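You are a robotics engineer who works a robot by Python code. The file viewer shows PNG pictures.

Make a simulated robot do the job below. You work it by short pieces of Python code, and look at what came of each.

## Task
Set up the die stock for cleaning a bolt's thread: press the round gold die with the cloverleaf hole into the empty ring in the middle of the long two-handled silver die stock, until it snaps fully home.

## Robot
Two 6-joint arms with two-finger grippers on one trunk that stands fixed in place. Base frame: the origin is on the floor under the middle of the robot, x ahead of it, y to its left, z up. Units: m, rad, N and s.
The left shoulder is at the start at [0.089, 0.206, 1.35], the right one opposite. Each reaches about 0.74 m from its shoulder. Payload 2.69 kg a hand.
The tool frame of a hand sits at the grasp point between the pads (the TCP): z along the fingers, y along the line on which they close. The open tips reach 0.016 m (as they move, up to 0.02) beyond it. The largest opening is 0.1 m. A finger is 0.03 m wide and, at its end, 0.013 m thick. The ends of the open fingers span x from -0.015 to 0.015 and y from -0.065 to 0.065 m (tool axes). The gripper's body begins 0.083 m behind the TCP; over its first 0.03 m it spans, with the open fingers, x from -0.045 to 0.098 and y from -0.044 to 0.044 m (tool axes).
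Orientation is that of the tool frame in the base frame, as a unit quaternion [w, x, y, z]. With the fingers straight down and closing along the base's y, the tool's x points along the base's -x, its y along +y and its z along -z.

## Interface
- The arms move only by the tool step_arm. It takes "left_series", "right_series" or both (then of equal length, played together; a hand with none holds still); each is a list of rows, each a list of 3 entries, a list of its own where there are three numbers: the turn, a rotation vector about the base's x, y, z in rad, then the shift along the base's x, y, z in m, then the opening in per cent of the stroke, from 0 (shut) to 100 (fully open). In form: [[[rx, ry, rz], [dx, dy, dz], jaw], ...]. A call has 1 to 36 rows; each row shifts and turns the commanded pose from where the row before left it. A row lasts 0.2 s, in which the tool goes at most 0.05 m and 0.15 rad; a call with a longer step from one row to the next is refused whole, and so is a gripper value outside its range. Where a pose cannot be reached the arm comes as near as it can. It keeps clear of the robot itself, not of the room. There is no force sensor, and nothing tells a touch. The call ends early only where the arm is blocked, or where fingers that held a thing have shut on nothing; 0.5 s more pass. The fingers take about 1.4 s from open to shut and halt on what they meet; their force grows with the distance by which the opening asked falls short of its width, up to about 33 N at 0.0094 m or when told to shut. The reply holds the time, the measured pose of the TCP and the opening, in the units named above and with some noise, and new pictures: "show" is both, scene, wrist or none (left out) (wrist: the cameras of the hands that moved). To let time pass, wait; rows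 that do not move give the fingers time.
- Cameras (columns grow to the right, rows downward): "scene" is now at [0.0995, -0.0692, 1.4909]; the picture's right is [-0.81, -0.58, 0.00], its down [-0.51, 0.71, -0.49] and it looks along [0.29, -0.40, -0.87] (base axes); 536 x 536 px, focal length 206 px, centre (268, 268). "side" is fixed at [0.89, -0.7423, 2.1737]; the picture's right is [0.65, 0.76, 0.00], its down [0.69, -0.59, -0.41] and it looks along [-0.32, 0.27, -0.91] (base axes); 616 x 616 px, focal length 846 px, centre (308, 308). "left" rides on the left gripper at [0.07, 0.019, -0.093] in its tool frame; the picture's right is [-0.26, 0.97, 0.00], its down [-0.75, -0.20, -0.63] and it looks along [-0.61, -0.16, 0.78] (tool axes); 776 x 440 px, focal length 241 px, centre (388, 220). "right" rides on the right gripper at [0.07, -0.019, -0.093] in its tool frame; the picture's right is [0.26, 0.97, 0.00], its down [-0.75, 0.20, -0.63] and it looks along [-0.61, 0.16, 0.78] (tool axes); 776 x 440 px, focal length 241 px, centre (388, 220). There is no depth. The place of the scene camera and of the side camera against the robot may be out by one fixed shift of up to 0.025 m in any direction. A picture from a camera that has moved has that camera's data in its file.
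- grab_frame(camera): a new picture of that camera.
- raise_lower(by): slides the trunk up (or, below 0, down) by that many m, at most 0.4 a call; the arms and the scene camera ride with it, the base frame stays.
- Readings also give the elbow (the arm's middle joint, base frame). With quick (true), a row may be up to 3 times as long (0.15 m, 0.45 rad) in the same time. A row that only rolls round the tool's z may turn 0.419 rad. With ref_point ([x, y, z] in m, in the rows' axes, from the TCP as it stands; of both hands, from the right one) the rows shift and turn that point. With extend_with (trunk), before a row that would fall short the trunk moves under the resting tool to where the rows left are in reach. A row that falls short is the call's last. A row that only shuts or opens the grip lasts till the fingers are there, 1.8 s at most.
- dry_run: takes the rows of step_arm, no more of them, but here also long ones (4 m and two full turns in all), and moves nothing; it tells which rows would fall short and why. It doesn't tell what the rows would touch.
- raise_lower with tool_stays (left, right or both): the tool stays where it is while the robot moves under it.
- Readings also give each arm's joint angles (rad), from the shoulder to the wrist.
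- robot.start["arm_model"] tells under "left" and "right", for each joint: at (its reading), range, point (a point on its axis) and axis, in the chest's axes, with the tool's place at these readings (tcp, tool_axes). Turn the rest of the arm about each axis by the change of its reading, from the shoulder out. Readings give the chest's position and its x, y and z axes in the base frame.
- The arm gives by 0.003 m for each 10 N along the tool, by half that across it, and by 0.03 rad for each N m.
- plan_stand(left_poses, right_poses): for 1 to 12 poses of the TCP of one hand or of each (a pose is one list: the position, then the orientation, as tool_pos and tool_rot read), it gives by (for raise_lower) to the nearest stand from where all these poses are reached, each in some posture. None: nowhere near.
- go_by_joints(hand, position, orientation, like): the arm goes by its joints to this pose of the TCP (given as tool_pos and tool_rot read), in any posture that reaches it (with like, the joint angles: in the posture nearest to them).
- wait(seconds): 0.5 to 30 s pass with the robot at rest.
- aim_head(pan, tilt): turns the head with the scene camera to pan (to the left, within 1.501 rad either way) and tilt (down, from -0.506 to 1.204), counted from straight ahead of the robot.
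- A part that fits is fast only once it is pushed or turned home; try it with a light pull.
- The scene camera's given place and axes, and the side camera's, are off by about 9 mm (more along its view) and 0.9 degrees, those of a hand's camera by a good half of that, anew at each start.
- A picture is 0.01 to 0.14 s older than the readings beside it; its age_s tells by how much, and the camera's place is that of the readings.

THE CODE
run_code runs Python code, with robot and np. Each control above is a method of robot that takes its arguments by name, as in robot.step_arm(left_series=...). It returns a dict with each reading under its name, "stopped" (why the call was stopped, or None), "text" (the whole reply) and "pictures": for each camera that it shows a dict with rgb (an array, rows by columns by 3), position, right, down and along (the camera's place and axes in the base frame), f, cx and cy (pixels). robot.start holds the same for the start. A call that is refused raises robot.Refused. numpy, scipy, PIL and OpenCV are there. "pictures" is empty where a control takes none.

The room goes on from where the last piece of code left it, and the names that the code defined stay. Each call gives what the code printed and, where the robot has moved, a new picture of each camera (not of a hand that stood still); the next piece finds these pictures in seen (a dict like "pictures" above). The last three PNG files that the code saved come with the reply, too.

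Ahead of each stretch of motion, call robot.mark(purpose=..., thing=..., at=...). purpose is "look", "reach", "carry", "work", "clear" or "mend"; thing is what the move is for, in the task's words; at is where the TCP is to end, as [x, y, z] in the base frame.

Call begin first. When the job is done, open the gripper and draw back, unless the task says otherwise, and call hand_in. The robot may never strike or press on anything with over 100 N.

Request:
begin()

```text
The code runs in /workdir/runs/start0.
clock: 0.0
left_tool_pos: [0.548, -0.0245, 1.2438]
left_tool_rot: [0.0, 0.0, 1.0, -0.001]
left_opening: 0.1001
left_joint angles: [1.679, 0.021, 0.0, 0.398, -2.794, 1.965, -2.712]
left_elbow: [0.36, 0.1128, 1.3825]
right_tool_pos: [0.2376, -0.348, 1.084]
right_tool_rot: [0.001, 0.0, 1.0, 0.0]
right_opening: 0.0998
right_joint angles: [-0.38, 1.808, 0.0, 2.25, -1.611, 1.129, -2.524]
right_elbow: [0.08, -0.4917, 1.3902]
trunk travel left (down, up): [-0.888, 0.052]
chest position: [-0.0003, -0.0001, 1.3296]
chest axes: [[1.0, 0.0002, -0.0001], [-0.0002, 1.0, 0.0002], [0.0001, -0.0002, 1.0]]
head pan, tilt: [-0.951, 1.056]
at 0 s; pictures: scene, right, left, side
```

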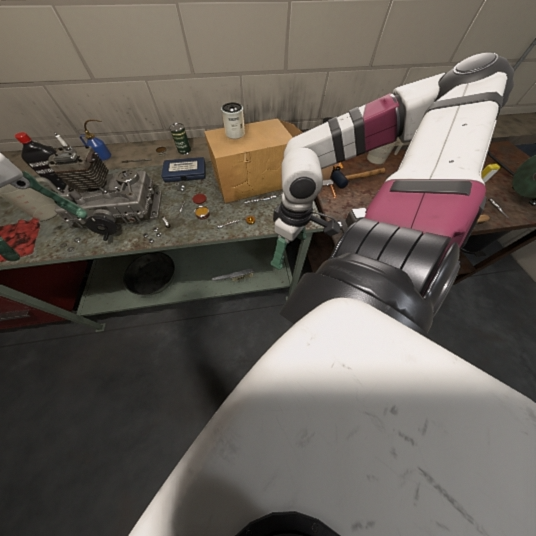

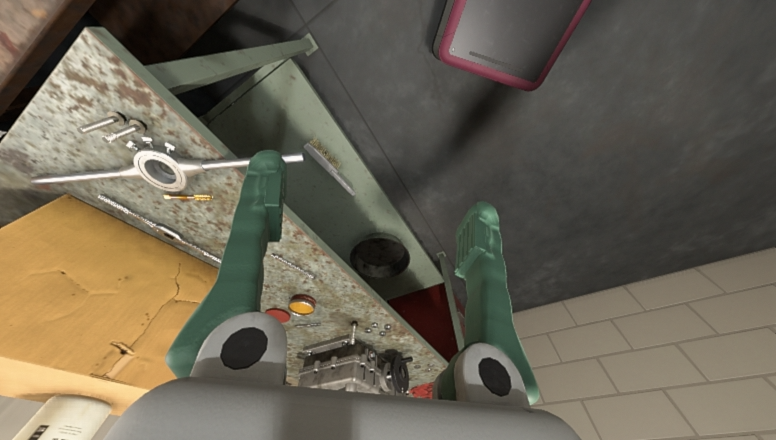

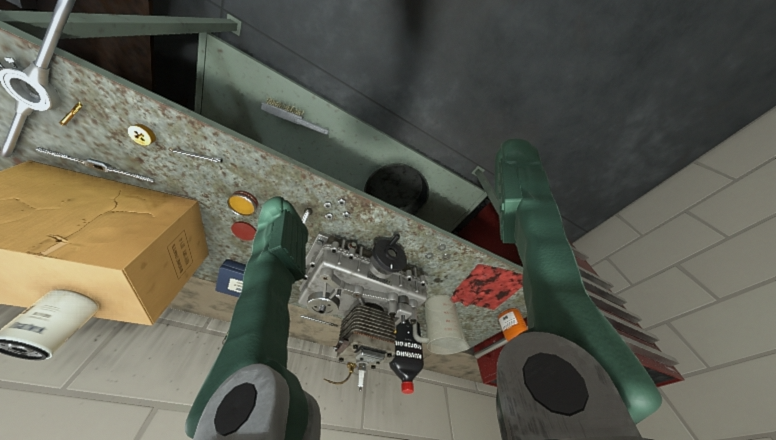

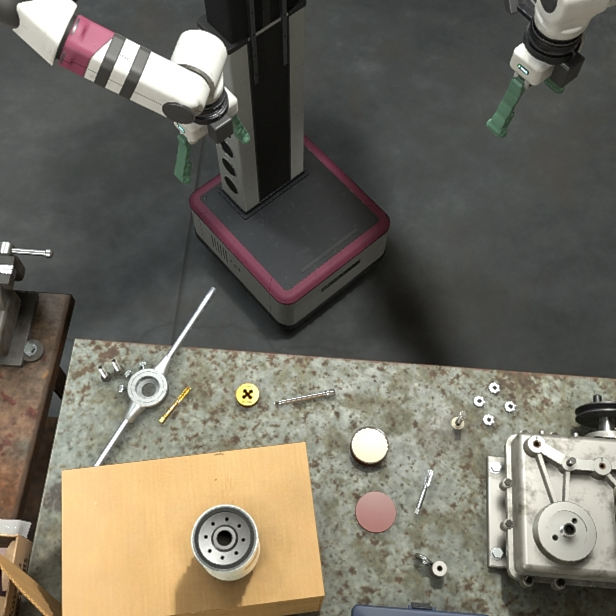

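```python
from PIL import Image
import cv2
S=robot.start
print(S.keys())
P=S['pictures']
for k,v in P.items():
    print(k,{a:(b if a!='rgb' else b.shape) for a,b in v.items()})
print(S['arm_model'])
def crop(p,box,name,s=6):
    im=Image.fromarray(p['rgb'] if isinstance(p,dict) else p).crop(box)
    im=im.resize((im.width*s,im.height*s),Image.BICUBIC); im.save(name)
crop(P['side'],(80,270,280,480),'a.png',5)
crop(P['left'],(0,20,230,200),'b.png',5)
crop(P['right'],(20,90,320,270),'c.png',4)
```

```text
dict_keys(['stopped', 'text', 'clock', 'left_tool_pos', 'left_tool_rot', 'left_opening', 'left_joint angles', 'left_elbow', 'right_tool_pos', 'right_tool_rot', 'right_opening', 'right_joint angles', 'right_elbow', 'trunk travel left (down, up)', 'chest position', 'chest axes', 'head pan, tilt', 'pictures', 'arm_model'])
scene {'position': array([ 0.0995, -0.0692,  1.4909]), 'right': array([-0.8136, -0.5814,  0.    ]), 'down': array([-0.5063,  0.7084, -0.4918]), 'along': array([ 0.2859, -0.4001, -0.8707]), 'f': 206.0, 'cx': 268.0, 'cy': 268.0, 'age_s': 0.046, 'rgb': (536, 536, 3)}
right {'position': array([ 0.1686, -0.3662,  1.1777]), 'right': array([-2.587e-01,  9.660e-01,  4.000e-04]), 'down': array([0.7497, 0.2005, 0.6306]), 'along': array([ 0.6091,  0.1634, -0.7761]), 'f': 241.1, 'cx': 388.0, 'cy': 220.0, 'age_s': 0.028, 'rgb': (440, 776, 3)}
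left {'position': array([ 0.4777, -0.0056,  1.3348]), 'right': array([ 2.572e-01,  9.664e-01, -7.000e-04]), 'down': array([ 0.7503, -0.1992,  0.6304]), 'along': array([ 0.609 , -0.1626, -0.7764]), 'f': 241.1, 'cx': 388.0, 'cy': 220.0, 'age_s': 0.018, 'rgb': (440, 776, 3)}
side {'position': array([ 0.89  , -0.7423,  2.1737]), 'right': array([0.6477, 0.7619, 0.    ]), 'down': array([ 0.6937, -0.5898, -0.4135]), 'along': array([-0.315 ,  0.2678, -0.9105]), 'f': 846.2, 'cx': 308.0, 'cy': 308.0, 'age_s': 0.032, 'rgb': (616, 616, 3)}
{'left': {'at': [1.67988, 0.02129, 0.0, 0.39776, -2.79427, 1.96489, -2.71137], 'range': [[-1.15192, 2.96706], [-0.40143, 2.56563], [0.0, 0.0], [0.03491, 2.51327], [-2.86234, 2.86234], [-2.00713, 2.00713], [-3.00197, 3.00197]], 'point': [[0.0698, 0.1483, 0.0], [0.0887, 0.2063, 0.0201], [0.1711, 0.1809, 0.0218], [0.3606, 0.1137, 0.0517], [0.4367, 0.0891, 0.0568], [0.5472, -0.0242, 0.1186], [0.5473, -0.0243, 0.0636]], 'axis': [[0.0, -0.9554, -0.2953], [-0.1089, -0.2936, 0.9497], [0.0, 0.0, 0.0], [-0.2734, -0.9097, -0.3126], [-0.8389, 0.3845, -0.3852], [0.4173, 0.9088, -0.0017], [-0.0005, 0.002, 1.0]], 'slides': [False, False, False, False, False, False, False], 'tcp': [0.5473, -0.0246, -0.0864], 'tool_axes': [[-1.0, 0.0003, -0.0005], [0.0003, 1.0, -0.002], [0.0005, -0.002, -1.0]]}, 'right': {'at': [-0.38083, 1.80886, 0.0, 2.25008, -1.61111, 1.1294, -2.52357], 'range': [[-1.15192, 2.96706], [-0.40143, 2.56563], [0.0, 0.0], [0.03491, 2.51327], [-2.86234, 2.86234], [-2.00713, 2.00713], [-3.00197, 3.00197]], 'point': [[0.0698, -0.1478, 0.0001], [0.0628, -0.2116, 0.0014], [0.0608, -0.2953, 0.0221], [0.0817, -0.4938, 0.0607], [0.1527, -0.477, 0.0276], [0.2377, -0.3467, -0.0408], [0.2377, -0.3468, -0.0958]], 'axis': [[0.0, -0.9553, 0.2957], [-0.9284, 0.1099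, 0.3549], [0.0, 0.0, 0.0], [0.3708, 0.2148, 0.9035], [0.7369, 0.5241, -0.427], [-0.5797, 0.8148, -0.0003], [0.0003, -0.0002, -1.0]], 'slides': [False, False, False, False, False, False, False], 'tcp': [0.2377, -0.3468, -0.2458], 'tool_axes': [[-1.0, -0.0004, -0.0003], [-0.0004, 1.0, -0.0002], [0.0003, -0.0002, -1.0]]}}
at 0 s; pictures: a.png, b.png, c.png
```

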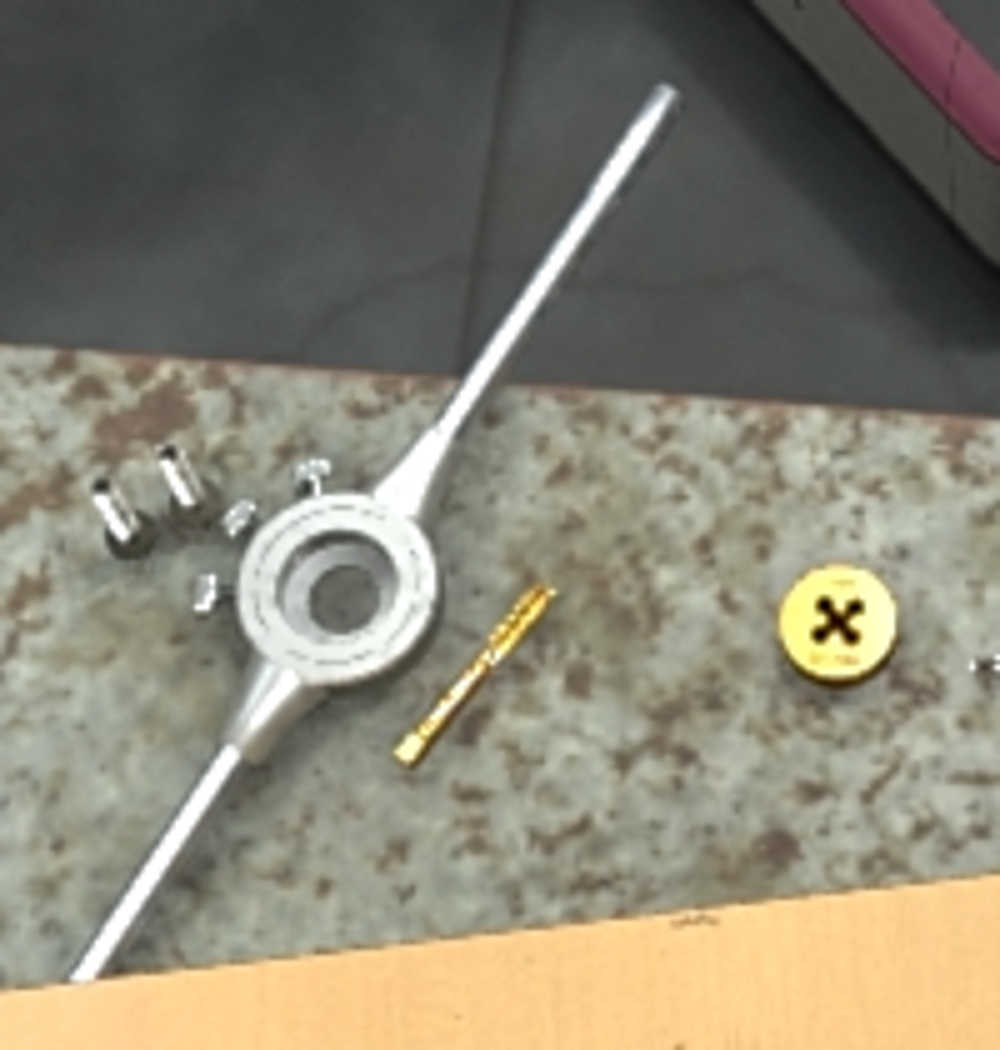

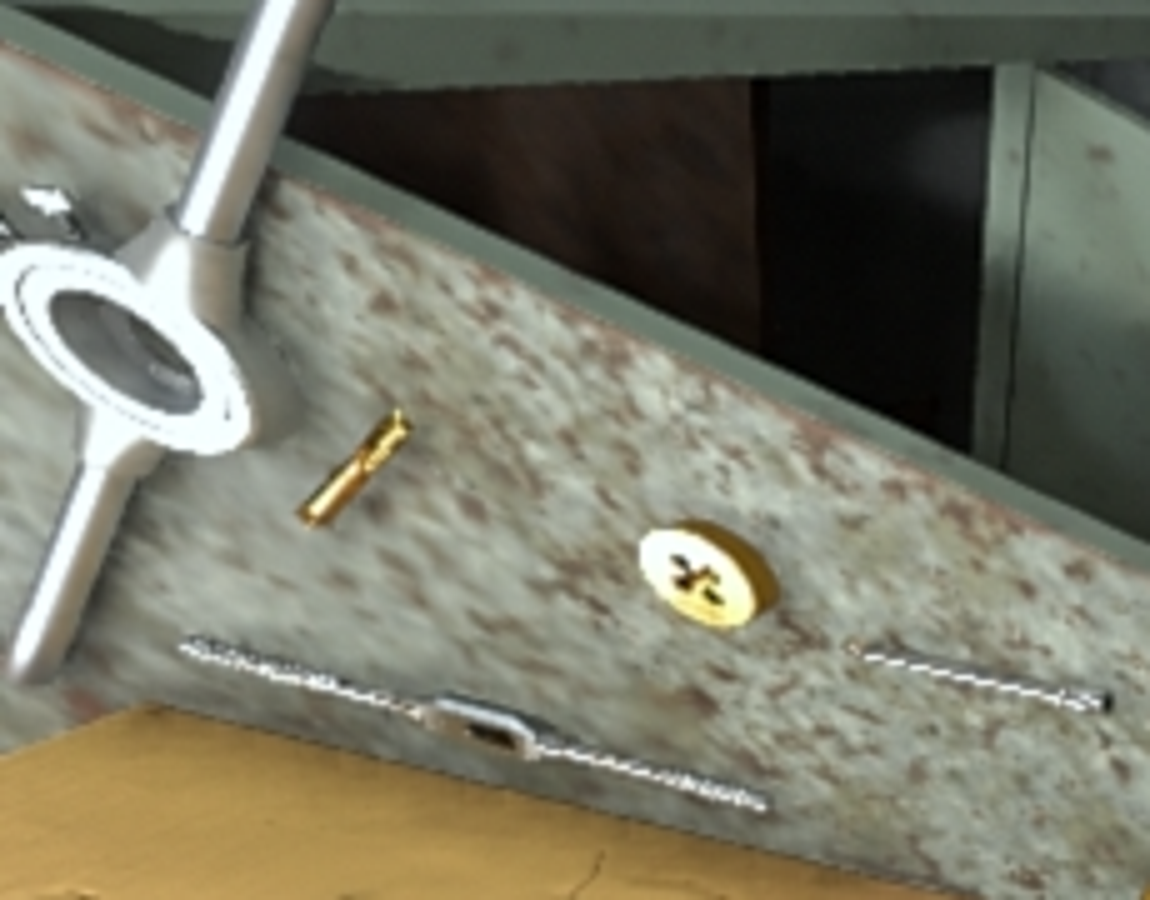

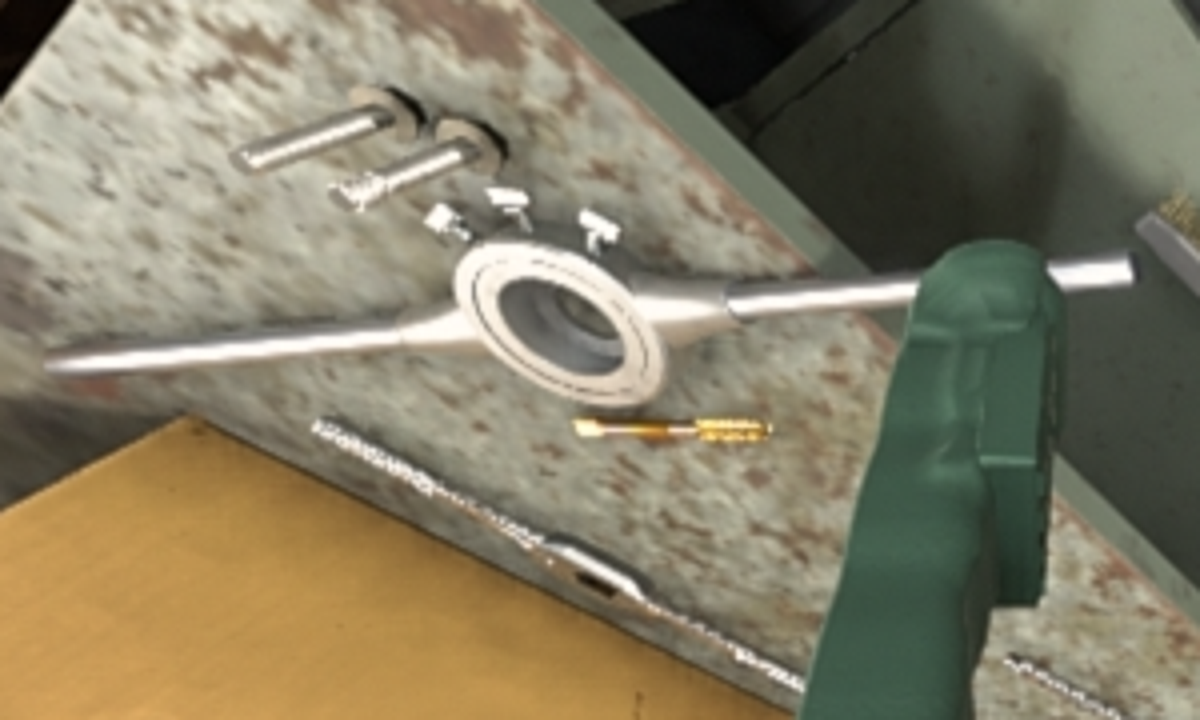

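```python
def ray(p,u,v):
    d=p['along']+p['right']*(u-p['cx'])/p['f']+p['down']*(v-p['cy'])/p['f']
    return np.array(p['position']),d/np.linalg.norm(d)
def tri(obs):
    A=np.zeros((3,3));b=np.zeros(3)
    R=[ray(*o) for o in obs]
    for o,d in R:
        M=np.eye(3)-np.outer(d,d);A+=M;b+=M@o
    x=np.linalg.solve(A,b)
    return x,[round(float(np.linalg.norm(np.cross(x-o,d))),4) for o,d in R]
def onz(p,u,v,z):
    o,d=ray(p,u,v);return o+d*(z-o[2])/d[2]
def proj(p,x):
    d=np.array(x)-p['position'];z=d@p['along']
    return np.stack([p['cx']+p['f']*(d@p['right'])/z,p['cy']+p['f']*(d@p['down'])/z],-1)
np.set_printoptions(precision=4,suppress=True)
sd,L,R,sc=P['side'],P['left'],P['right'],P['scene']
print('ring',tri([(sd,147.6,386.8),(L,25,70),(R,160,171.3)]))
print('ring LR',tri([(L,25,70),(R,160,171.3)]))
print('ring sR',tri([(sd,147.6,386.8),(R,160,171.3)]))
print('die',tri([(sd,247.6,394.2),(L,139.4,135.6)]))
print('die',tri([(sd,247.6,394.2),(L,139.4,135.6),(sc,251,219.5)]))
print('tap end',tri([(sd,80+408/5,270+750/5),(L,310/5,20+518/5),(R,20+580/4,90+428/4)]))
print('tap end',tri([(L,310/5,20+518/5),(R,20+580/4,90+428/4)]))
print('tap end2',tri([(sd,80+545/5,270+590/5),(L,403/5,20+416/5),(R,20+772/4,90+430/4)]))
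print('tap end2',tri([(L,403/5,20+416/5),(R,20+772/4,90+430/4)]))
crop(sc,(180,90,380,290),'a.png',5)
```

```text
ring (array([ 0.3853, -0.6332,  0.8659]), [0.0174, 0.0192, 0.0206])
ring LR (array([ 0.3846, -0.6045,  0.8843]), [0.0144, 0.0144])
ring sR (array([ 0.3918, -0.6384,  0.8817]), [0.0143, 0.0143])
die (array([ 0.5039, -0.5281,  0.8636]), [0.0134, 0.0134])
die (array([ 0.5024, -0.5227,  0.8545]), [0.0162, 0.0151, 0.0132])
tap end (array([ 0.4519, -0.6534,  0.8639]), [0.0191, 0.0102, 0.0101])
tap end (array([ 0.4602, -0.647 ,  0.8622]), [0.0014, 0.0014])
tap end2 (array([ 0.435 , -0.5851,  0.8608]), [0.0195, 0.009, 0.012])
tap end2 (array([ 0.442 , -0.5751,  0.8622]), [0.0012, 0.0012])
at 0 s; pictures: a.png
```

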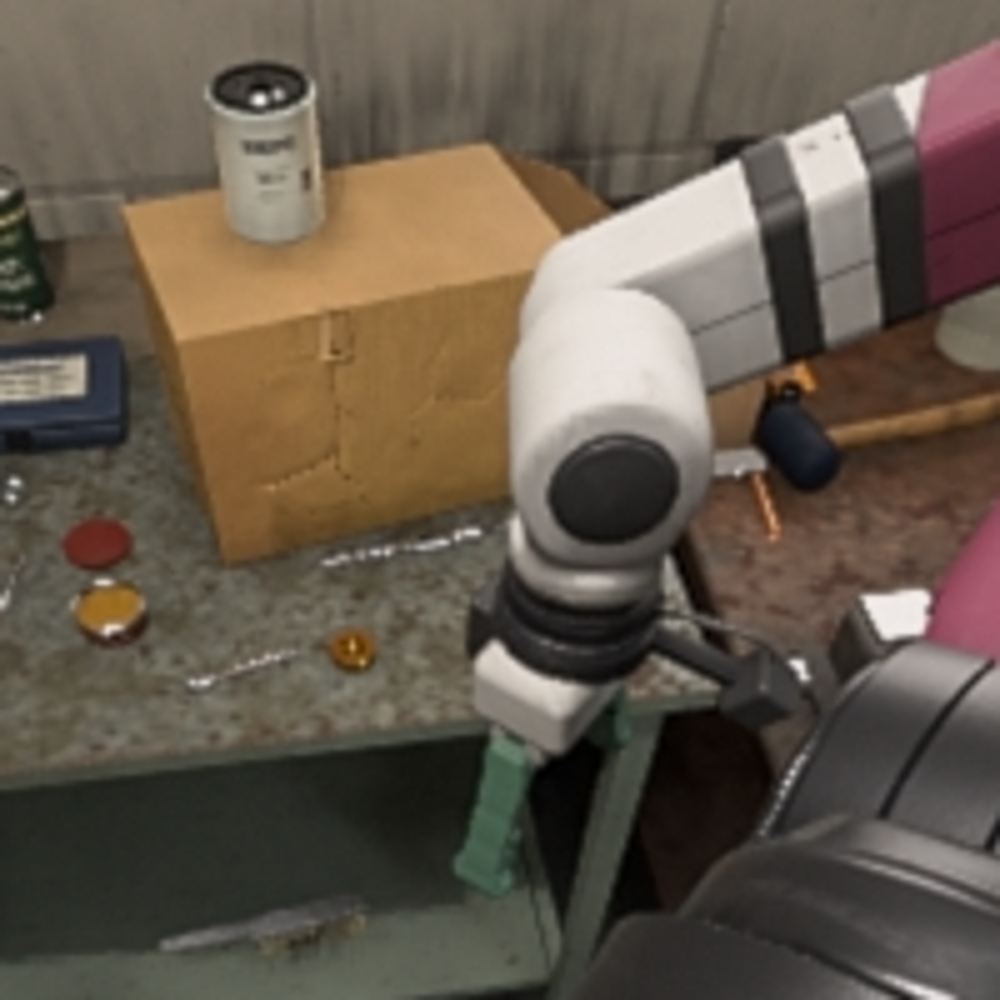

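```python
print('ring',tri([(sd,147.6,386.8),(L,25,90),(R,160,171.3)]))
print('ring LR',tri([(L,25,90),(R,160,171.3)]))
print('die L scene',tri([(L,139.4,135.6),(sc,180+352/5,90+646/5)]))
for z in (0.86,0.87,0.88):
    print(z,'die L',onz(L,139.4,135.6,z),'side',onz(sd,247.6,394.2,z),'sc',onz(sc,250.4,219.2,z),'ring side',onz(sd,147.6,386.8,z),'R',onz(R,160,171.3,z),'L',onz(L,25,90,z))
print('tin',tri([(L,241,203),(R,301,306)]),tri([(L,241,203),(R,301,306),(sd,369,445)]))
print('lid',tri([(L,243,230),(R,276,315)]))
# box corners
print('box top corner near die',tri([(L,123,268),(sc,180+180/5,90+342/5),(sd,305,443)]))
print('box bottom',onz(L,198,200,.86),onz(L,29,161,.86),onz(R,68,194,.86))
print('box top R',onz(sd,62,470,1.06),onz(sd,305,443,1.06))
print('sizes', np.linalg.norm(onz(sd,80+779/5,394,.87)-onz(sd,80+897/5,394,.87)), np.linalg.norm(onz(sd,80+238/5,386,.88)-onz(sd,80+438/5,386,.88)),np.linalg.norm(onz(sd,80+277/5,386,.88)-onz(sd,80+399/5,386,.88)))
print('handle',onz(sd,213,288,.875),onz(sd,97,466,.875),onz(R,303,157,.875),onz(R,31,181,.875))
print('bolts',tri([(sd,80+102/5,270+487/5),(R,20+240/4,90+160/4)]),onz(R,20+385/4,90+115/4,.86),onz(R,20+470/4,90+147/4,.86))
```

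```text
ring (array([ 0.3955, -0.6386,  0.8746]), [0.0184, 0.0083, 0.0112])
ring LR (array([ 0.4026, -0.6293,  0.8754]), [0.001, 0.001])
die L scene (array([ 0.5118, -0.5199,  0.8513]), [0.0107, 0.0107])
0.86 die L [ 0.5164 -0.5247  0.86  ] side [ 0.4893 -0.5308  0.86  ] sc [ 0.4971 -0.5027  0.86  ] ring side [ 0.3734 -0.6475  0.86  ] R [ 0.4155 -0.6441  0.86  ] L [ 0.3999 -0.6485  0.86  ]
0.87 die L [ 0.5156 -0.5138  0.87  ] side [ 0.4923 -0.5325  0.87  ] sc [ 0.4908 -0.4958  0.87  ] ring side [ 0.3773 -0.6483  0.87  ] R [ 0.4077 -0.6353  0.87  ] L [ 0.4015 -0.635   0.87  ]
0.88 die L [ 0.5147 -0.5028  0.88  ] side [ 0.4954 -0.5341  0.88  ] sc [ 0.4845 -0.489   0.88  ] ring side [ 0.3813 -0.649   0.88  ] R [ 0.3999 -0.6266  0.88  ] L [ 0.4032 -0.6215  0.88  ]
tin (array([ 0.7061, -0.4275,  0.8696]), [0.0029, 0.0029]) (array([ 0.6939, -0.43  ,  0.8746]), [0.0125, 0.0045, 0.0152])
lid (array([ 0.7901, -0.49  ,  0.8552]), [0.0025, 0.0025])
box top corner near die (array([ 0.6639, -0.5396,  1.0518]), [0.0169, 0.012, 0.0128])
box bottom [ 0.675 -0.526  0.86 ] [ 0.4994 -0.7987  0.86  ] [ 0.4964 -0.7951  0.86  ]
box top R [ 0.4731 -0.8173  1.06  ] [ 0.6543 -0.5473  1.06  ]
sizes 0.03817174921143475 0.06446619121992139 0.039324376644152136
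handle [ 0.3073 -0.4594  0.875 ] [ 0.4338 -0.7848  0.875 ] [ 0.3309 -0.44    0.875 ] [ 0.4686 -0.8138  0.875 ]
bolts (array([ 0.3326, -0.6795,  0.9142]), [0.0153, 0.0153]) [ 0.3473 -0.6742  0.86  ] [ 0.3516 -0.652   0.86  ]
at 0 s; pictures: none, as the robot has not moved
```

```python
from scipy.spatial.transform import Rotation as Rot
def q2R(q): return Rot.from_quat([q[1],q[2],q[3],q[0]])
def R2q(r):
    q=r.as_quat();return [float(q[3]),float(q[0]),float(q[1]),float(q[2])]
R0=q2R([0,0,1,0])
def ori(yaw): return Rot.from_rotvec([0,0,np.radians(yaw)])*R0
print(proj(L,[0.516,-0.516,0.868]),proj(L,[0.516,-0.516,0.858]))
for yaw in (-30,0,20,40):
    q=R2q(ori(yaw))
    poses=[[0.516,-0.516,0.97]+q,[0.516,-0.516,0.875]+q,[0.403,-0.629,0.93]+q,[0.403,-0.629,0.865]+q]
    print(yaw,robot.plan_stand(right_poses=poses)['text'])
p0=np.array(S['right_tool_pos'])
for yaw in (0,20):
    r=robot.dry_run(right_series=[[[0,0,np.radians(yaw)],list(np.array([0.516,-0.516,0.97])-p0),70],[[0,0,0],[0,0,-0.095],70],[[0,0,0],[0,0,0.05],70],[[0,0,0],[-0.113,-0.113,0],70],[[0,0,0],[0,0,-0.06],70]])
    print(r['text'])
```

```text
[139.5273 135.7159] [143.5794 133.8995]
-30 by: None
0 by: None
20 by: None
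40 by: None
right hand would fall short: row 1, 2, 3, 4, 5 (row 1: joint 6 at its end (1 is at the shoulder); short by 0.207 m and 0.0 rad; the last pose is in reach with the trunk moved by -0.2 m; with extend_with the robot looks for a place from which the rows are in reach)
right hand would fall short: row 1, 2, 3, 4, 5 (row 1: joint 6 at its end (1 is at the shoulder); short by 0.236 m and 0.244 rad; the last pose is in reach with the trunk moved by -0.2 m; with extend_with the robot looks for a place from which the rows are in reach)
at 0 s; pictures: scene, side
```

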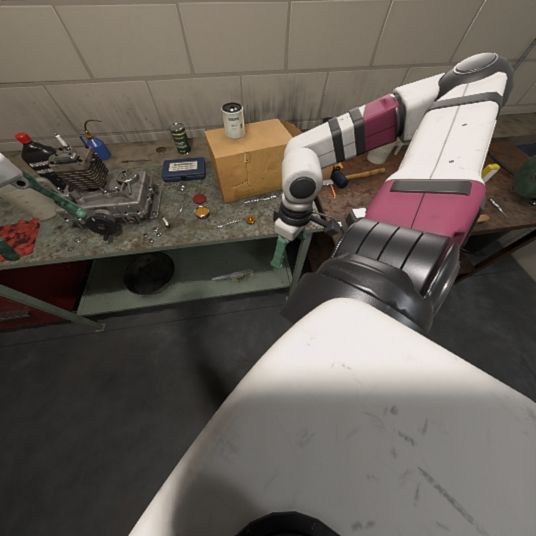

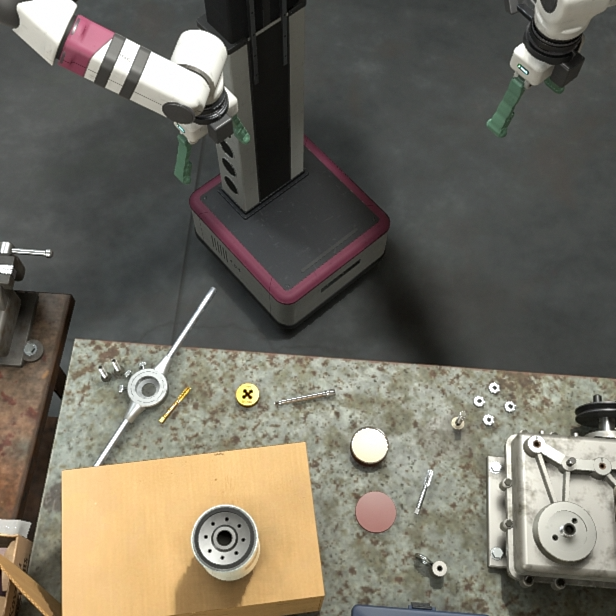

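```python
from scipy.optimize import least_squares
M=S['arm_model']['right']
at=np.array(M['at']);pts=np.array(M['point']);axs=np.array(M['axis']);rng=np.array(M['range'])
idx=[0,1,3,4,5,6]
def fk(q,full=False):
    Rm=np.eye(3);t=np.zeros(3);js=[]
    for i in idx:
        a=axs[i]/np.linalg.norm(axs[i])
        Ri=Rot.from_rotvec(a*(q[i]-at[i])).as_matrix()
        js.append(Rm@pts[i]+t)
        t=t+Rm@(pts[i]-Ri@pts[i]);Rm=Rm@Ri
    p=Rm@np.array(M['tcp'])+t;A=Rm@np.array(M['tool_axes']).T
    return (p,A,js) if full else (p,A)
def ik(p,r,cz,q0):
    p=np.array(p)-[0,0,cz]
    def f(x):
        q=np.zeros(7);q[idx]=x
        pp,A=fk(q)
        return np.r_[pp-p,0.3*(Rot.from_matrix(A)*r.inv()).as_rotvec()]
    s=least_squares(f,np.clip(np.array(q0)[idx],rng[idx,0]+1e-3,rng[idx,1]-1e-3),bounds=(rng[idx,0],rng[idx,1]))
    q=np.zeros(7);q[idx]=s.x
    return q,np.linalg.norm(s.fun)
for dz in (-0.1,-0.15,-0.2,-0.25,-0.3):
  for yaw in (-90,-45,0):
    out=[]
    for p in ([0.516,-0.516,0.97],[0.516,-0.516,0.875],[0.403,-0.629,0.93],[0.403,-0.629,0.865]):
        q,e=ik(p,ori(yaw),1.3296+dz,at)
        out.append((np.round(q[idx],2),round(e,3)))
    print(dz,yaw,*out,sep='\n   ')
```

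```text
-0.1
   -90
   (array([ 1.12,  0.94,  0.08, -2.63,  1.48, -2.28]), np.float64(0.004))
   (array([ 0.95,  0.85,  0.07, -2.54,  1.27, -2.28]), np.float64(0.021))
   (array([ 0.84,  1.15,  0.04, -2.39,  1.38, -2.59]), np.float64(0.008))
   (array([ 0.72,  1.06,  0.03, -2.3 ,  1.24, -2.59]), np.float64(0.022))
-0.1
   -45
   (array([ 1.03,  0.94,  0.26, -2.58,  1.56, -3.  ]), np.float64(0.006))
   (array([ 0.89,  0.85,  0.2 , -2.53,  1.33, -3.  ]), np.float64(0.022))
   (array([ 0.47,  1.18,  0.65, -2.16,  1.53, -3.  ]), np.float64(0.036))
   (array([ 0.42,  1.08,  0.6 , -2.21,  1.38, -3.  ]), np.float64(0.046))
-0.1
   0
   (array([ 0.49,  1.04,  1.32, -2.25,  1.77, -3.  ]), np.float64(0.122))
   (array([ 0.4 ,  0.9 ,  1.26, -2.41,  1.61, -3.  ]), np.float64(0.135))
   (array([-0.01,  1.36,  1.44, -2.  ,  1.39, -3.  ]), np.float64(0.146))
   (array([-0.01,  1.21,  1.4 , -2.15,  1.34, -3.  ]), np.float64(0.156))
-0.15
   -90
   (array([ 1.22,  0.98,  0.09, -2.69,  1.58, -2.28]), np.float64(0.001))
   (array([ 1.04,  0.9 ,  0.08, -2.59,  1.38, -2.28]), np.float64(0.01))
   (array([ 0.94,  1.2 ,  0.05, -2.46,  1.49, -2.59]), np.float64(0.002))
   (array([ 0.81,  1.13,  0.03, -2.37,  1.35, -2.59]), np.float64(0.011))
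-0.15
   -45
   (array([ 1.11,  0.99,  0.29, -2.62,  1.68, -3.  ]), np.float64(0.003))
   (array([ 0.96,  0.9 ,  0.23, -2.56,  1.45, -3.  ]), np.float64(0.012))
   (array([ 0.52,  1.25,  0.68, -2.14,  1.63, -3.  ]), np.float64(0.031))
   (array([ 0.45,  1.16,  0.64, -2.17,  1.49, -3.  ]), np.float64(0.038))
-0.15
   0
   (array([ 0.56,  1.1 ,  1.33, -2.18,  1.86, -3.  ]), np.float64(0.118))
   (array([ 0.44,  0.98,  1.31, -2.32,  1.7 , -3.  ]), np.float64(0.127))
   (array([ 0.01,  1.47,  1.45, -1.88,  1.43, -3.  ]), np.float64(0.143))
   (array([-0.01,  1.33,  1.44, -2.03,  1.38, -3.  ]), np.float64(0.148))
-0.2
   -90
   (array([-1.15,  2.57,  0.94, -0.02,  1.04, -2.35]), np.float64(0.067))
   (array([ 1.13,  0.94,  0.08, -2.64,  1.49, -2.28]), np.float64(0.004))
   (array([ 0.99,  1.26,  0.14, -2.5 ,  1.63, -2.56]), np.float64(0.0))
   (array([ 0.91,  1.19,  0.04, -2.44,  1.46, -2.59]), np.float64(0.004))
-0.2
   -45
   (array([ 1.2 ,  1.02,  0.32, -2.66,  1.78, -3.  ]), np.float64(0.004))
   (array([ 1.04,  0.95,  0.26, -2.59,  1.57, -3.  ]), np.float64(0.006))
   (array([ 0.58,  1.32,  0.7 , -2.14,  1.74, -3.  ]), np.float64(0.03))
   (array([ 0.5 ,  1.23,  0.67, -2.15,  1.6 , -3.  ]), np.float64(0.032))
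-0.2
   0
   (array([ 0.65,  1.15,  1.32, -2.13,  1.94, -3.  ]), np.float64(0.118))
   (array([ 0.5 ,  1.05,  1.33, -2.24,  1.78, -3.  ]), np.float64(0.121))
   (array([ 0.04,  1.56,  1.45, -1.79,  1.47, -3.  ]), np.float64(0.142))
   (array([ 0.  ,  1.44,  1.45, -1.92,  1.42, -3.  ]), np.float64(0.143))
-0.25
   -90
   (array([-1.1 ,  2.57,  0.83, -0.07,  1.2 , -2.32]), np.float64(0.062))
   (array([ 1.23,  0.98,  0.09, -2.7 ,  1.59, -2.28]), np.float64(0.001))
   (array([ 1.18,  1.3 ,  0.08, -2.65,  1.69, -2.59]), np.float64(0.001))
   (array([ 0.99,  1.24,  0.09, -2.5 ,  1.58, -2.57]), np.float64(0.0))
-0.25
   -45
   (array([ 1.3 ,  1.05,  0.34, -2.72,  1.88, -3.  ]), np.float64(0.009))
   (array([ 1.12,  0.99,  0.29, -2.62,  1.69, -3.  ]), np.float64(0.003))
   (array([ 0.67,  1.37,  0.71, -2.16,  1.84, -3.  ]), np.float64(0.032))
   (array([ 0.56,  1.3 ,  0.7 , -2.14,  1.71, -3.  ]), np.float64(0.03))
-0.25
   0
   (array([ 0.73,  1.2 ,  1.31, -2.09,  2.01, -3.  ]), np.float64(0.12))
   (array([ 0.57,  1.11,  1.33, -2.18,  1.86, -3.  ]), np.float64(0.118))
   (array([ 0.11,  1.64,  1.44, -1.71,  1.55, -3.  ]), np.float64(0.144))
   (array([ 0.03,  1.54,  1.45, -1.81,  1.46, -3.  ]), np.float64(0.142))
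-0.3
   -90
   (array([-1.04,  2.57,  0.72, -0.1 ,  1.34, -2.3 ]), np.float64(0.063))
   (array([-1.15,  2.57,  0.93, -0.02,  1.06, -2.35]), np.float64(0.066))
   (array([ 1.32,  1.34,  0.1 , -2.77,  1.78, -2.59]), np.float64(0.006))
   (array([ 1.14,  1.29,  0.07, -2.62,  1.66, -2.59]), np.float64(0.0))
-0.3
   -45
   (array([-0.97,  2.57,  0.81, -0.17,  1.29, -3.  ]), np.float64(0.065))
   (array([ 1.21,  1.03,  0.32, -2.67,  1.79, -3.  ]), np.float64(0.005))
   (array([ 0.78,  1.42,  0.72, -2.2 ,  1.94, -3.  ]), np.float64(0.038))
   (array([ 0.64,  1.36,  0.71, -2.15,  1.81, -3.  ]), np.float64(0.031))
-0.3
   0
   (array([ 0.77,  1.27,  1.3 , -2.01,  2.01, -3.  ]), np.float64(0.128))
   (array([ 0.66,  1.16,  1.32, -2.13,  1.95, -3.  ]), np.float64(0.118))
   (array([ 0.21,  1.68,  1.41, -1.67,  1.65, -3.  ]), np.float64(0.149))
   (array([ 0.08,  1.62,  1.44, -1.73,  1.52, -3.  ]), np.float64(0.143))
at 0 s; pictures: none, as the robot has not moved
```

```python
def ori(yaw,tilt=0): return Rot.from_rotvec([0,0,np.radians(yaw)])*Rot.from_rotvec([0,-np.radians(tilt),0])*R0
print(ori(-60,15).as_matrix())
qs=np.array([0.6,1.1,0,0.8,-2.4,1.4,-2.6])
for tilt in (8,12,16,20):
 for dz in (-0.1,-0.15,-0.2,-0.25):
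  s=f'tilt {tilt} dz {dz}\n'
  for nm,p,yaws in (('die',[0.516,-0.516,0.872],(-45,-60,-75)),('ring',[0.403,-0.629,0.875],(-60,-75,-100,-120))):
    for yaw in yaws:
        q,e=ik(p,ori(yaw,tilt),1.3296+dz,qs)
        if e<0.0005: s+=f'   {nm} {yaw} {np.round(q[idx],2)}\n'
  print(s,end='')
crop(R,(150,130,560,440),'a.png',3)
crop(sd,(470,0,600,150),'b.png',7)
crop(sd,(140,60,270,200),'c.png',7)
```

```text
[[-0.483   0.866   0.1294]
 [ 0.8365  0.5    -0.2241]
 [-0.2588  0.     -0.9659]]
tilt 8 dz -0.1
   ring -60 [ 0.61  1.07  0.25 -2.28  1.22 -3.  ]
   ring -75 [ 0.67  1.06  0.18 -2.35  1.21 -2.74]
tilt 8 dz -0.15
   die -45 [ 0.81  0.9   0.52 -2.51  1.45 -2.89]
   die -60 [ 0.83  0.89  0.49 -2.56  1.46 -2.63]
   die -75 [ 0.88  0.88  0.42 -2.62  1.45 -2.38]
   ring -60 [ 0.53  1.16  0.51 -2.22  1.4  -2.88]
   ring -75 [ 0.57  1.15  0.48 -2.28  1.41 -2.61]
   ring -100 [ 0.67  1.13  0.37 -2.4   1.43 -2.21]
tilt 8 dz -0.2
   die -45 [ 0.83  0.96  0.64 -2.49  1.6  -2.85]
   die -60 [ 0.85  0.95  0.62 -2.54  1.61 -2.59]
   die -75 [ 0.89  0.94  0.58 -2.6   1.62 -2.34]
   ring -60 [ 0.54  1.24  0.61 -2.19  1.52 -2.83]
   ring -75 [ 0.57  1.23  0.6  -2.25  1.54 -2.56]
   ring -100 [ 0.66  1.2   0.52 -2.37  1.58 -2.16]
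   ring -120 [ 0.77  1.18  0.38 -2.47  1.58 -1.88]
tilt 8 dz -0.25
   die -45 [ 0.89  1.01  0.69 -2.49  1.72 -2.84]
   die -60 [ 0.92  1.    0.68 -2.54  1.73 -2.59]
   die -75 [ 0.95  0.98  0.64 -2.6   1.75 -2.34]
   ring -60 [ 0.6   1.31  0.66 -2.19  1.64 -2.81]
   ring -75 [ 0.63  1.3   0.64 -2.25  1.66 -2.56]
   ring -100 [ 0.72  1.27  0.57 -2.37  1.7  -2.16]
   ring -120 [ 0.82  1.24  0.46 -2.48  1.71 -1.87]
tilt 12 dz -0.1
   die -45 [ 0.73  0.84  0.5  -2.52  1.27 -2.88]
   die -60 [ 0.77  0.83  0.46 -2.6   1.28 -2.61]
   die -75 [ 0.85  0.81  0.33 -2.68  1.27 -2.36]
   ring -60 [ 0.46  1.08  0.5  -2.24  1.22 -2.85]
   ring -75 [ 0.51  1.07  0.47 -2.32  1.25 -2.58]
   ring -100 [ 0.67  1.04  0.25 -2.49  1.25 -2.21]
tilt 12 dz -0.15
   die -45 [ 0.71  0.91  0.69 -2.49  1.45 -2.81]
   die -60 [ 0.75  0.89  0.67 -2.57  1.47 -2.55]
   die -75 [ 0.8   0.87  0.6  -2.64  1.49 -2.3 ]
   ring -60 [ 0.43  1.18  0.67 -2.19  1.36 -2.77]
   ring -75 [ 0.47  1.16  0.65 -2.27  1.4  -2.51]
   ring -100 [ 0.59  1.12  0.53 -2.42  1.45 -2.11]
   ring -120 [ 0.76  1.1   0.29 -2.56  1.43 -1.86]
tilt 12 dz -0.2
   die -45 [ 0.75  0.97  0.79 -2.46  1.58 -2.78]
   die -60 [ 0.78  0.95  0.77 -2.54  1.61 -2.52]
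   die -75 [ 0.83  0.93  0.72 -2.62  1.64 -2.28]
   ring -60 [ 0.44  1.26  0.76 -2.14  1.48 -2.73]
   ring -75 [ 0.49  1.24  0.74 -2.23  1.52 -2.47]
   ring -100 [ 0.6   1.2   0.64 -2.39  1.59 -2.08]
   ring -120 [ 0.73  1.17  0.48 -2.52  1.61 -1.81]
tilt 12 dz -0.25
   die -45 [ 0.81  1.03  0.84 -2.45  1.7  -2.77]
   die -60 [ 0.85  1.01  0.82 -2.53  1.73 -2.52]
   die -75 [ 0.89  0.98  0.77 -2.61  1.76 -2.28]
   ring -60 [ 0.5   1.34  0.79 -2.13  1.58 -2.73]
   ring -75 [ 0.55  1.31  0.78 -2.22  1.63 -2.47]
   ring -100 [ 0.66  1.27  0.69 -2.38  1.7  -2.09]
   ring -120 [ 0.79  1.23  0.55 -2.53  1.73 -1.82]
tilt 16 dz -0.1
   die -45 [ 0.63  0.85  0.67 -2.52  1.27 -2.8 ]
   die -60 [ 0.68  0.83  0.64 -2.62  1.3  -2.52]
   die -75 [ 0.76  0.8   0.54 -2.72  1.32 -2.27]
   ring -60 [ 0.36  1.09  0.66 -2.23  1.19 -2.75]
   ring -75 [ 0.42  1.07  0.63 -2.34  1.24 -2.47]
   ring -100 [ 0.58  1.03  0.45 -2.52  1.3  -2.09]
tilt 16 dz -0.15
   die -45 [ 0.64  0.92  0.83 -2.49  1.43 -2.74]
   die -60 [ 0.68  0.89  0.8  -2.59  1.47 -2.48]
   die -75 [ 0.74  0.87  0.73 -2.68  1.51 -2.23]
   ring -60 [ 0.34  1.19  0.8  -2.18  1.31 -2.68]
   ring -75 [ 0.4   1.17  0.78 -2.29  1.38 -2.41]
   ring -100 [ 0.54  1.12  0.65 -2.46  1.47 -2.03]
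   ring -120 [ 0.72  1.08  0.4  -2.62  1.47 -1.79]
tilt 16 dz -0.2
   die -45 [ 0.68  0.98  0.92 -2.45  1.56 -2.72]
   die -60 [ 0.72  0.96  0.89 -2.56  1.61 -2.46]
   die -75 [ 0.78  0.92  0.83 -2.65  1.65 -2.22]
   ring -60 [ 0.36  1.28  0.88 -2.12  1.42 -2.65]
   ring -75 [ 0.42  1.25  0.86 -2.24  1.49 -2.39]
   ring -100 [ 0.56  1.2   0.75 -2.42  1.6  -2.02]
   ring -120 [ 0.71  1.15  0.56 -2.58  1.64 -1.76]
tilt 16 dz -0.25
   die -45 [ 0.75  1.04  0.96 -2.44  1.67 -2.71]
   die -60 [ 0.79  1.01  0.94 -2.54  1.72 -2.46]
   die -75 [ 0.85  0.98  0.88 -2.64  1.77 -2.23]
   ring -60 [ 0.41  1.36  0.91 -2.09  1.52 -2.64]
   ring -75 [ 0.48  1.33  0.89 -2.21  1.6  -2.39]
   ring -100 [ 0.62  1.27  0.79 -2.41  1.71 -2.03]
   ring -120 [ 0.77  1.22  0.62 -2.58  1.76 -1.78]
tilt 20 dz -0.1
   die -45 [ 0.56  0.85  0.8  -2.54  1.25 -2.72]
   die -60 [ 0.62  0.82  0.77 -2.66  1.31 -2.45]
   die -75 [ 0.7   0.79  0.67 -2.77  1.35 -2.2 ]
   ring -60 [ 0.29  1.1   0.78 -2.25  1.15 -2.66]
   ring -75 [ 0.36  1.07  0.76 -2.39  1.23 -2.38]
   ring -100 [ 0.53  1.02  0.57 -2.58  1.32 -2.  ]
tilt 20 dz -0.15
   die -45 [ 0.58  0.92  0.94 -2.5   1.4  -2.68]
   die -60 [ 0.63  0.89  0.92 -2.62  1.46 -2.42]
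   die -75 [ 0.7   0.85  0.84 -2.73  1.52 -2.18]
   ring -60 [ 0.27  1.2   0.91 -2.19  1.26 -2.6 ]
   ring -75 [ 0.34  1.17  0.89 -2.32  1.35 -2.33]
   ring -100 [ 0.51  1.11  0.74 -2.52  1.48 -1.97]
   ring -120 [ 0.7   1.06  0.48 -2.68  1.5  -1.74]
tilt 20 dz -0.2
   die -45 [ 0.62  0.99  1.02 -2.46  1.52 -2.66]
   die -60 [ 0.67  0.96  1.   -2.58  1.6  -2.4 ]
   die -75 [ 0.74  0.92  0.93 -2.7   1.66 -2.18]
   ring -60 [ 0.28  1.3   0.98 -2.12  1.36 -2.57]
   ring -75 [ 0.36  1.26  0.96 -2.26  1.46 -2.31]
   ring -100 [ 0.53  1.19  0.83 -2.47  1.61 -1.96]
   ring -120 [ 0.7   1.14  0.62 -2.64  1.66 -1.72]
tilt 20 dz -0.25
   die -45 [ 0.69  1.05  1.06 -2.43  1.64 -2.65]
   die -60 [ 0.74  1.01  1.04 -2.56  1.71 -2.41]
   die -75 [ 0.81  0.97  0.98 -2.68  1.77 -2.19]
   ring -60 [ 0.33  1.39  1.01 -2.06  1.46 -2.56]
   ring -75 [ 0.41  1.35  0.99 -2.21  1.56 -2.31]
   ring -100 [ 0.59  1.26  0.88 -2.45  1.72 -1.97]
   ring -120 [ 0.75  1.2   0.68 -2.64  1.78 -1.74]
at 0 s; pictures: a.png, b.png, c.png
```

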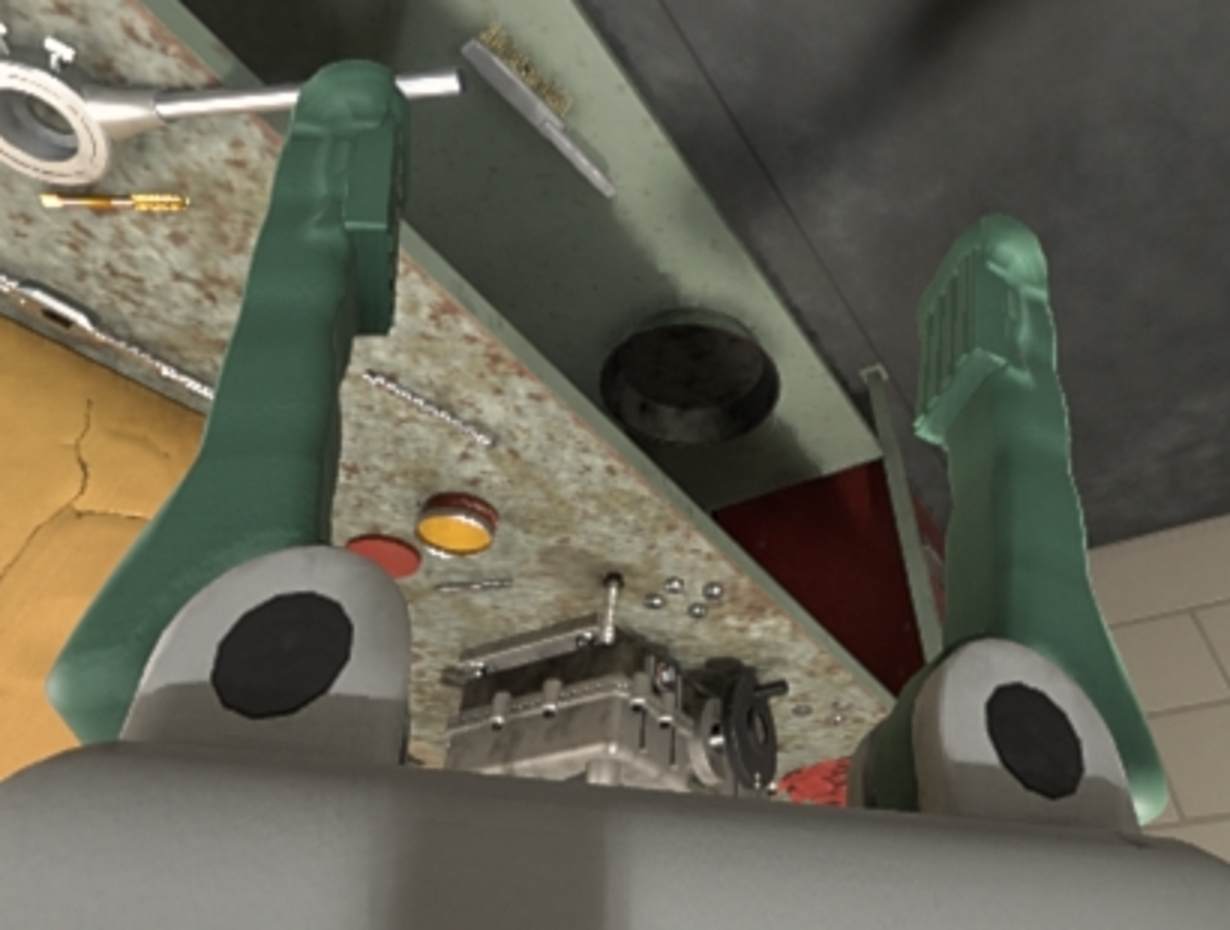

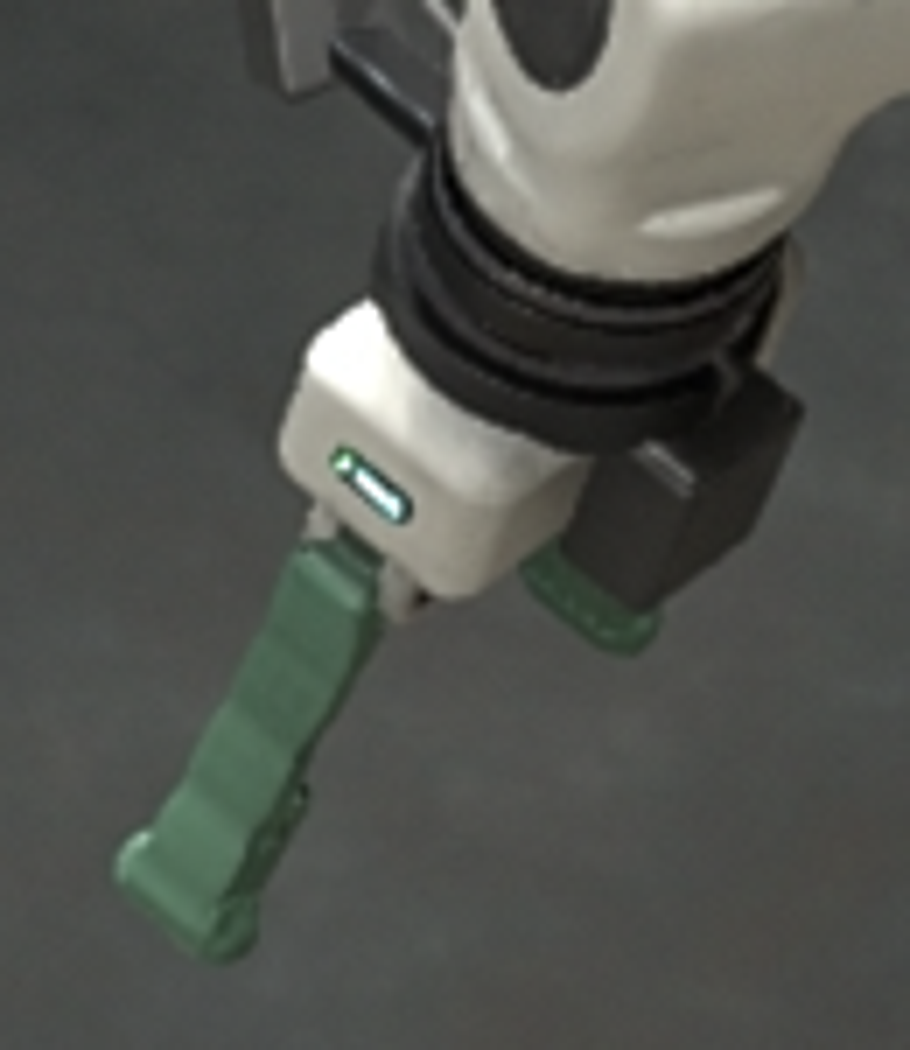

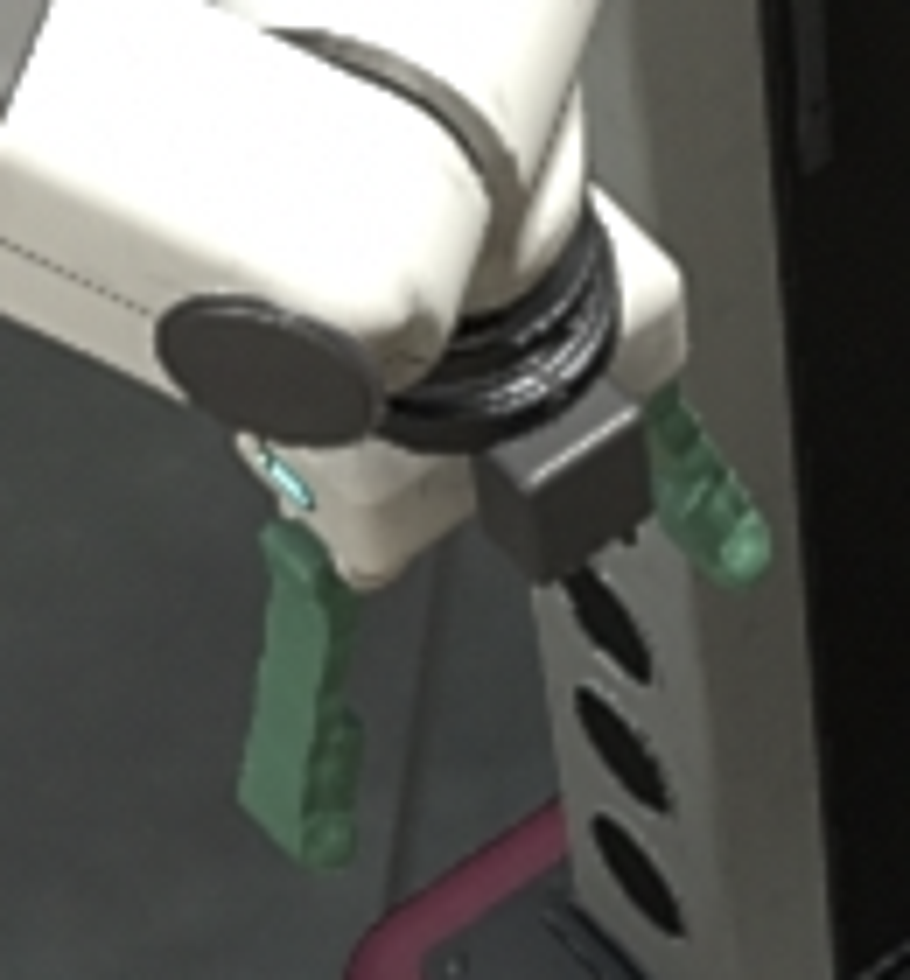

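```python
for tilt in (3,4,5,6):
 for dz in (-0.2,-0.24,-0.28):
  s=f'tilt {tilt} dz {dz}\n'
  for nm,p,yaws in (('die',[0.516,-0.516,0.872],(-55,)),('dieup',[0.50,-0.51,0.96],(-55,)),('ring',[0.403,-0.629,0.875],(-62,-70)),('ringup',[0.403,-0.629,0.93],(-62,))):
    for yaw in yaws:
        q,e=ik(p,ori(yaw,tilt),1.3296+dz,qs)
        if e<0.0005: s+=f'   {nm} {yaw} {np.round(q[idx],2)}\n'
  print(s,end='')
for tilt in (3,4,5,6,8):
    q=R2q(ori(-55,tilt));q2=R2q(ori(-63,tilt))
    poses=[[0.516,-0.516,0.93]+q,[0.516,-0.516,0.872]+q,[0.403,-0.629,0.93]+q2,[0.403,-0.629,0.865]+q2]
    print(tilt,robot.plan_stand(right_poses=poses)['text'])
```

```text
tilt 3 dz -0.2
   die -55 [ 0.99  0.94  0.35 -2.57  1.57 -2.8 ]
   dieup -55 [ 0.97  1.05  0.68 -2.49  1.88 -2.69]
   ring -62 [ 0.72  1.21  0.35 -2.31  1.55 -2.94]
   ring -70 [ 0.73  1.21  0.35 -2.32  1.55 -2.8 ]
   ringup -62 [ 0.78  1.28  0.43 -2.32  1.68 -2.91]
tilt 3 dz -0.24
   die -55 [ 1.02  0.98  0.43 -2.58  1.68 -2.78]
   dieup -55 [ 1.07  1.08  0.65 -2.54  1.95 -2.72]
   ring -62 [ 0.76  1.26  0.42 -2.31  1.65 -2.91]
   ring -70 [ 0.76  1.26  0.41 -2.33  1.65 -2.77]
   ringup -62 [ 0.88  1.32  0.42 -2.39  1.76 -2.93]
tilt 3 dz -0.28
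   die -55 [ 1.09  1.02  0.45 -2.6   1.77 -2.78]
   dieup -55 [ 1.2   1.09  0.58 -2.63  2.01 -2.76]
   ring -62 [ 0.84  1.31  0.43 -2.36  1.73 -2.92]
   ring -70 [ 0.85  1.3   0.42 -2.37  1.74 -2.78]
   ringup -62 [ 1.04  1.35  0.36 -2.51  1.83 -2.97]
tilt 4 dz -0.2
   die -55 [ 0.95  0.95  0.43 -2.56  1.58 -2.77]
   dieup -55 [ 0.95  1.06  0.71 -2.48  1.88 -2.67]
   ring -62 [ 0.68  1.22  0.42 -2.28  1.55 -2.9 ]
   ring -70 [ 0.69  1.21  0.41 -2.29  1.55 -2.76]
   ringup -62 [ 0.74  1.29  0.48 -2.29  1.68 -2.88]
tilt 4 dz -0.24
   die -55 [ 0.99  0.99  0.49 -2.56  1.69 -2.75]
   dieup -55 [ 1.05  1.08  0.69 -2.53  1.95 -2.7 ]
   ring -62 [ 0.72  1.27  0.47 -2.28  1.65 -2.88]
   ring -70 [ 0.72  1.27  0.47 -2.3   1.65 -2.74]
   ringup -62 [ 0.84  1.33  0.48 -2.35  1.76 -2.9 ]
tilt 4 dz -0.28
   die -55 [ 1.06  1.02  0.51 -2.59  1.78 -2.76]
   dieup -55 [ 1.18  1.1   0.62 -2.61  2.01 -2.75]
   ring -62 [ 0.8   1.31  0.48 -2.32  1.73 -2.89]
   ring -70 [ 0.81  1.31  0.48 -2.34  1.74 -2.75]
   ringup -62 [ 0.99  1.35  0.43 -2.46  1.83 -2.94]
tilt 5 dz -0.2
   die -55 [ 0.92  0.95  0.49 -2.55  1.59 -2.74]
   dieup -55 [ 0.93  1.06  0.75 -2.47  1.87 -2.66]
   ring -62 [ 0.64  1.22  0.48 -2.25  1.55 -2.87]
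   ring -70 [ 0.65  1.22  0.47 -2.27  1.55 -2.73]
   ringup -62 [ 0.71  1.29  0.53 -2.26  1.67 -2.85]
tilt 5 dz -0.24
   die -55 [ 0.96  0.99  0.55 -2.55  1.7  -2.73]
   dieup -55 [ 1.03  1.09  0.72 -2.52  1.95 -2.68]
   ring -62 [ 0.68  1.28  0.52 -2.25  1.64 -2.85]
   ring -70 [ 0.69  1.27  0.52 -2.28  1.65 -2.72]
   ringup -62 [ 0.8   1.33  0.53 -2.32  1.76 -2.87]
tilt 5 dz -0.28
   die -55 [ 1.03  1.02  0.56 -2.57  1.79 -2.73]
   ring -62 [ 0.76  1.32  0.53 -2.29  1.73 -2.86]
   ring -70 [ 0.77  1.32  0.53 -2.31  1.73 -2.72]
   ringup -62 [ 0.94  1.36  0.48 -2.42  1.84 -2.91]
tilt 6 dz -0.2
   die -55 [ 0.89  0.95  0.54 -2.54  1.6  -2.72]
   dieup -55 [ 0.92  1.06  0.78 -2.47  1.87 -2.64]
   ring -62 [ 0.6   1.23  0.53 -2.23  1.54 -2.84]
   ring -70 [ 0.62  1.22  0.52 -2.26  1.55 -2.7 ]
   ringup -62 [ 0.67  1.3   0.58 -2.24  1.67 -2.83]
tilt 6 dz -0.24
   die -55 [ 0.93  0.99  0.6  -2.54  1.7  -2.71]
   dieup -55 [ 1.01  1.09  0.76 -2.51  1.95 -2.67]
   ring -62 [ 0.65  1.28  0.57 -2.23  1.63 -2.83]
   ring -70 [ 0.66  1.28  0.57 -2.26  1.64 -2.69]
   ringup -62 [ 0.76  1.34  0.57 -2.29  1.75 -2.85]
tilt 6 dz -0.28
   die -55 [ 1.01  1.02  0.61 -2.56  1.79 -2.71]
   ring -62 [ 0.73  1.33  0.58 -2.26  1.72 -2.84]
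   ring -70 [ 0.74  1.32  0.57 -2.29  1.73 -2.7 ]
   ringup -62 [ 0.9   1.37  0.53 -2.38  1.83 -2.89]
3 by: None
4 by: None
5 by: None
6 by: None
8 by: None
at 0 s; pictures: scene, side
```

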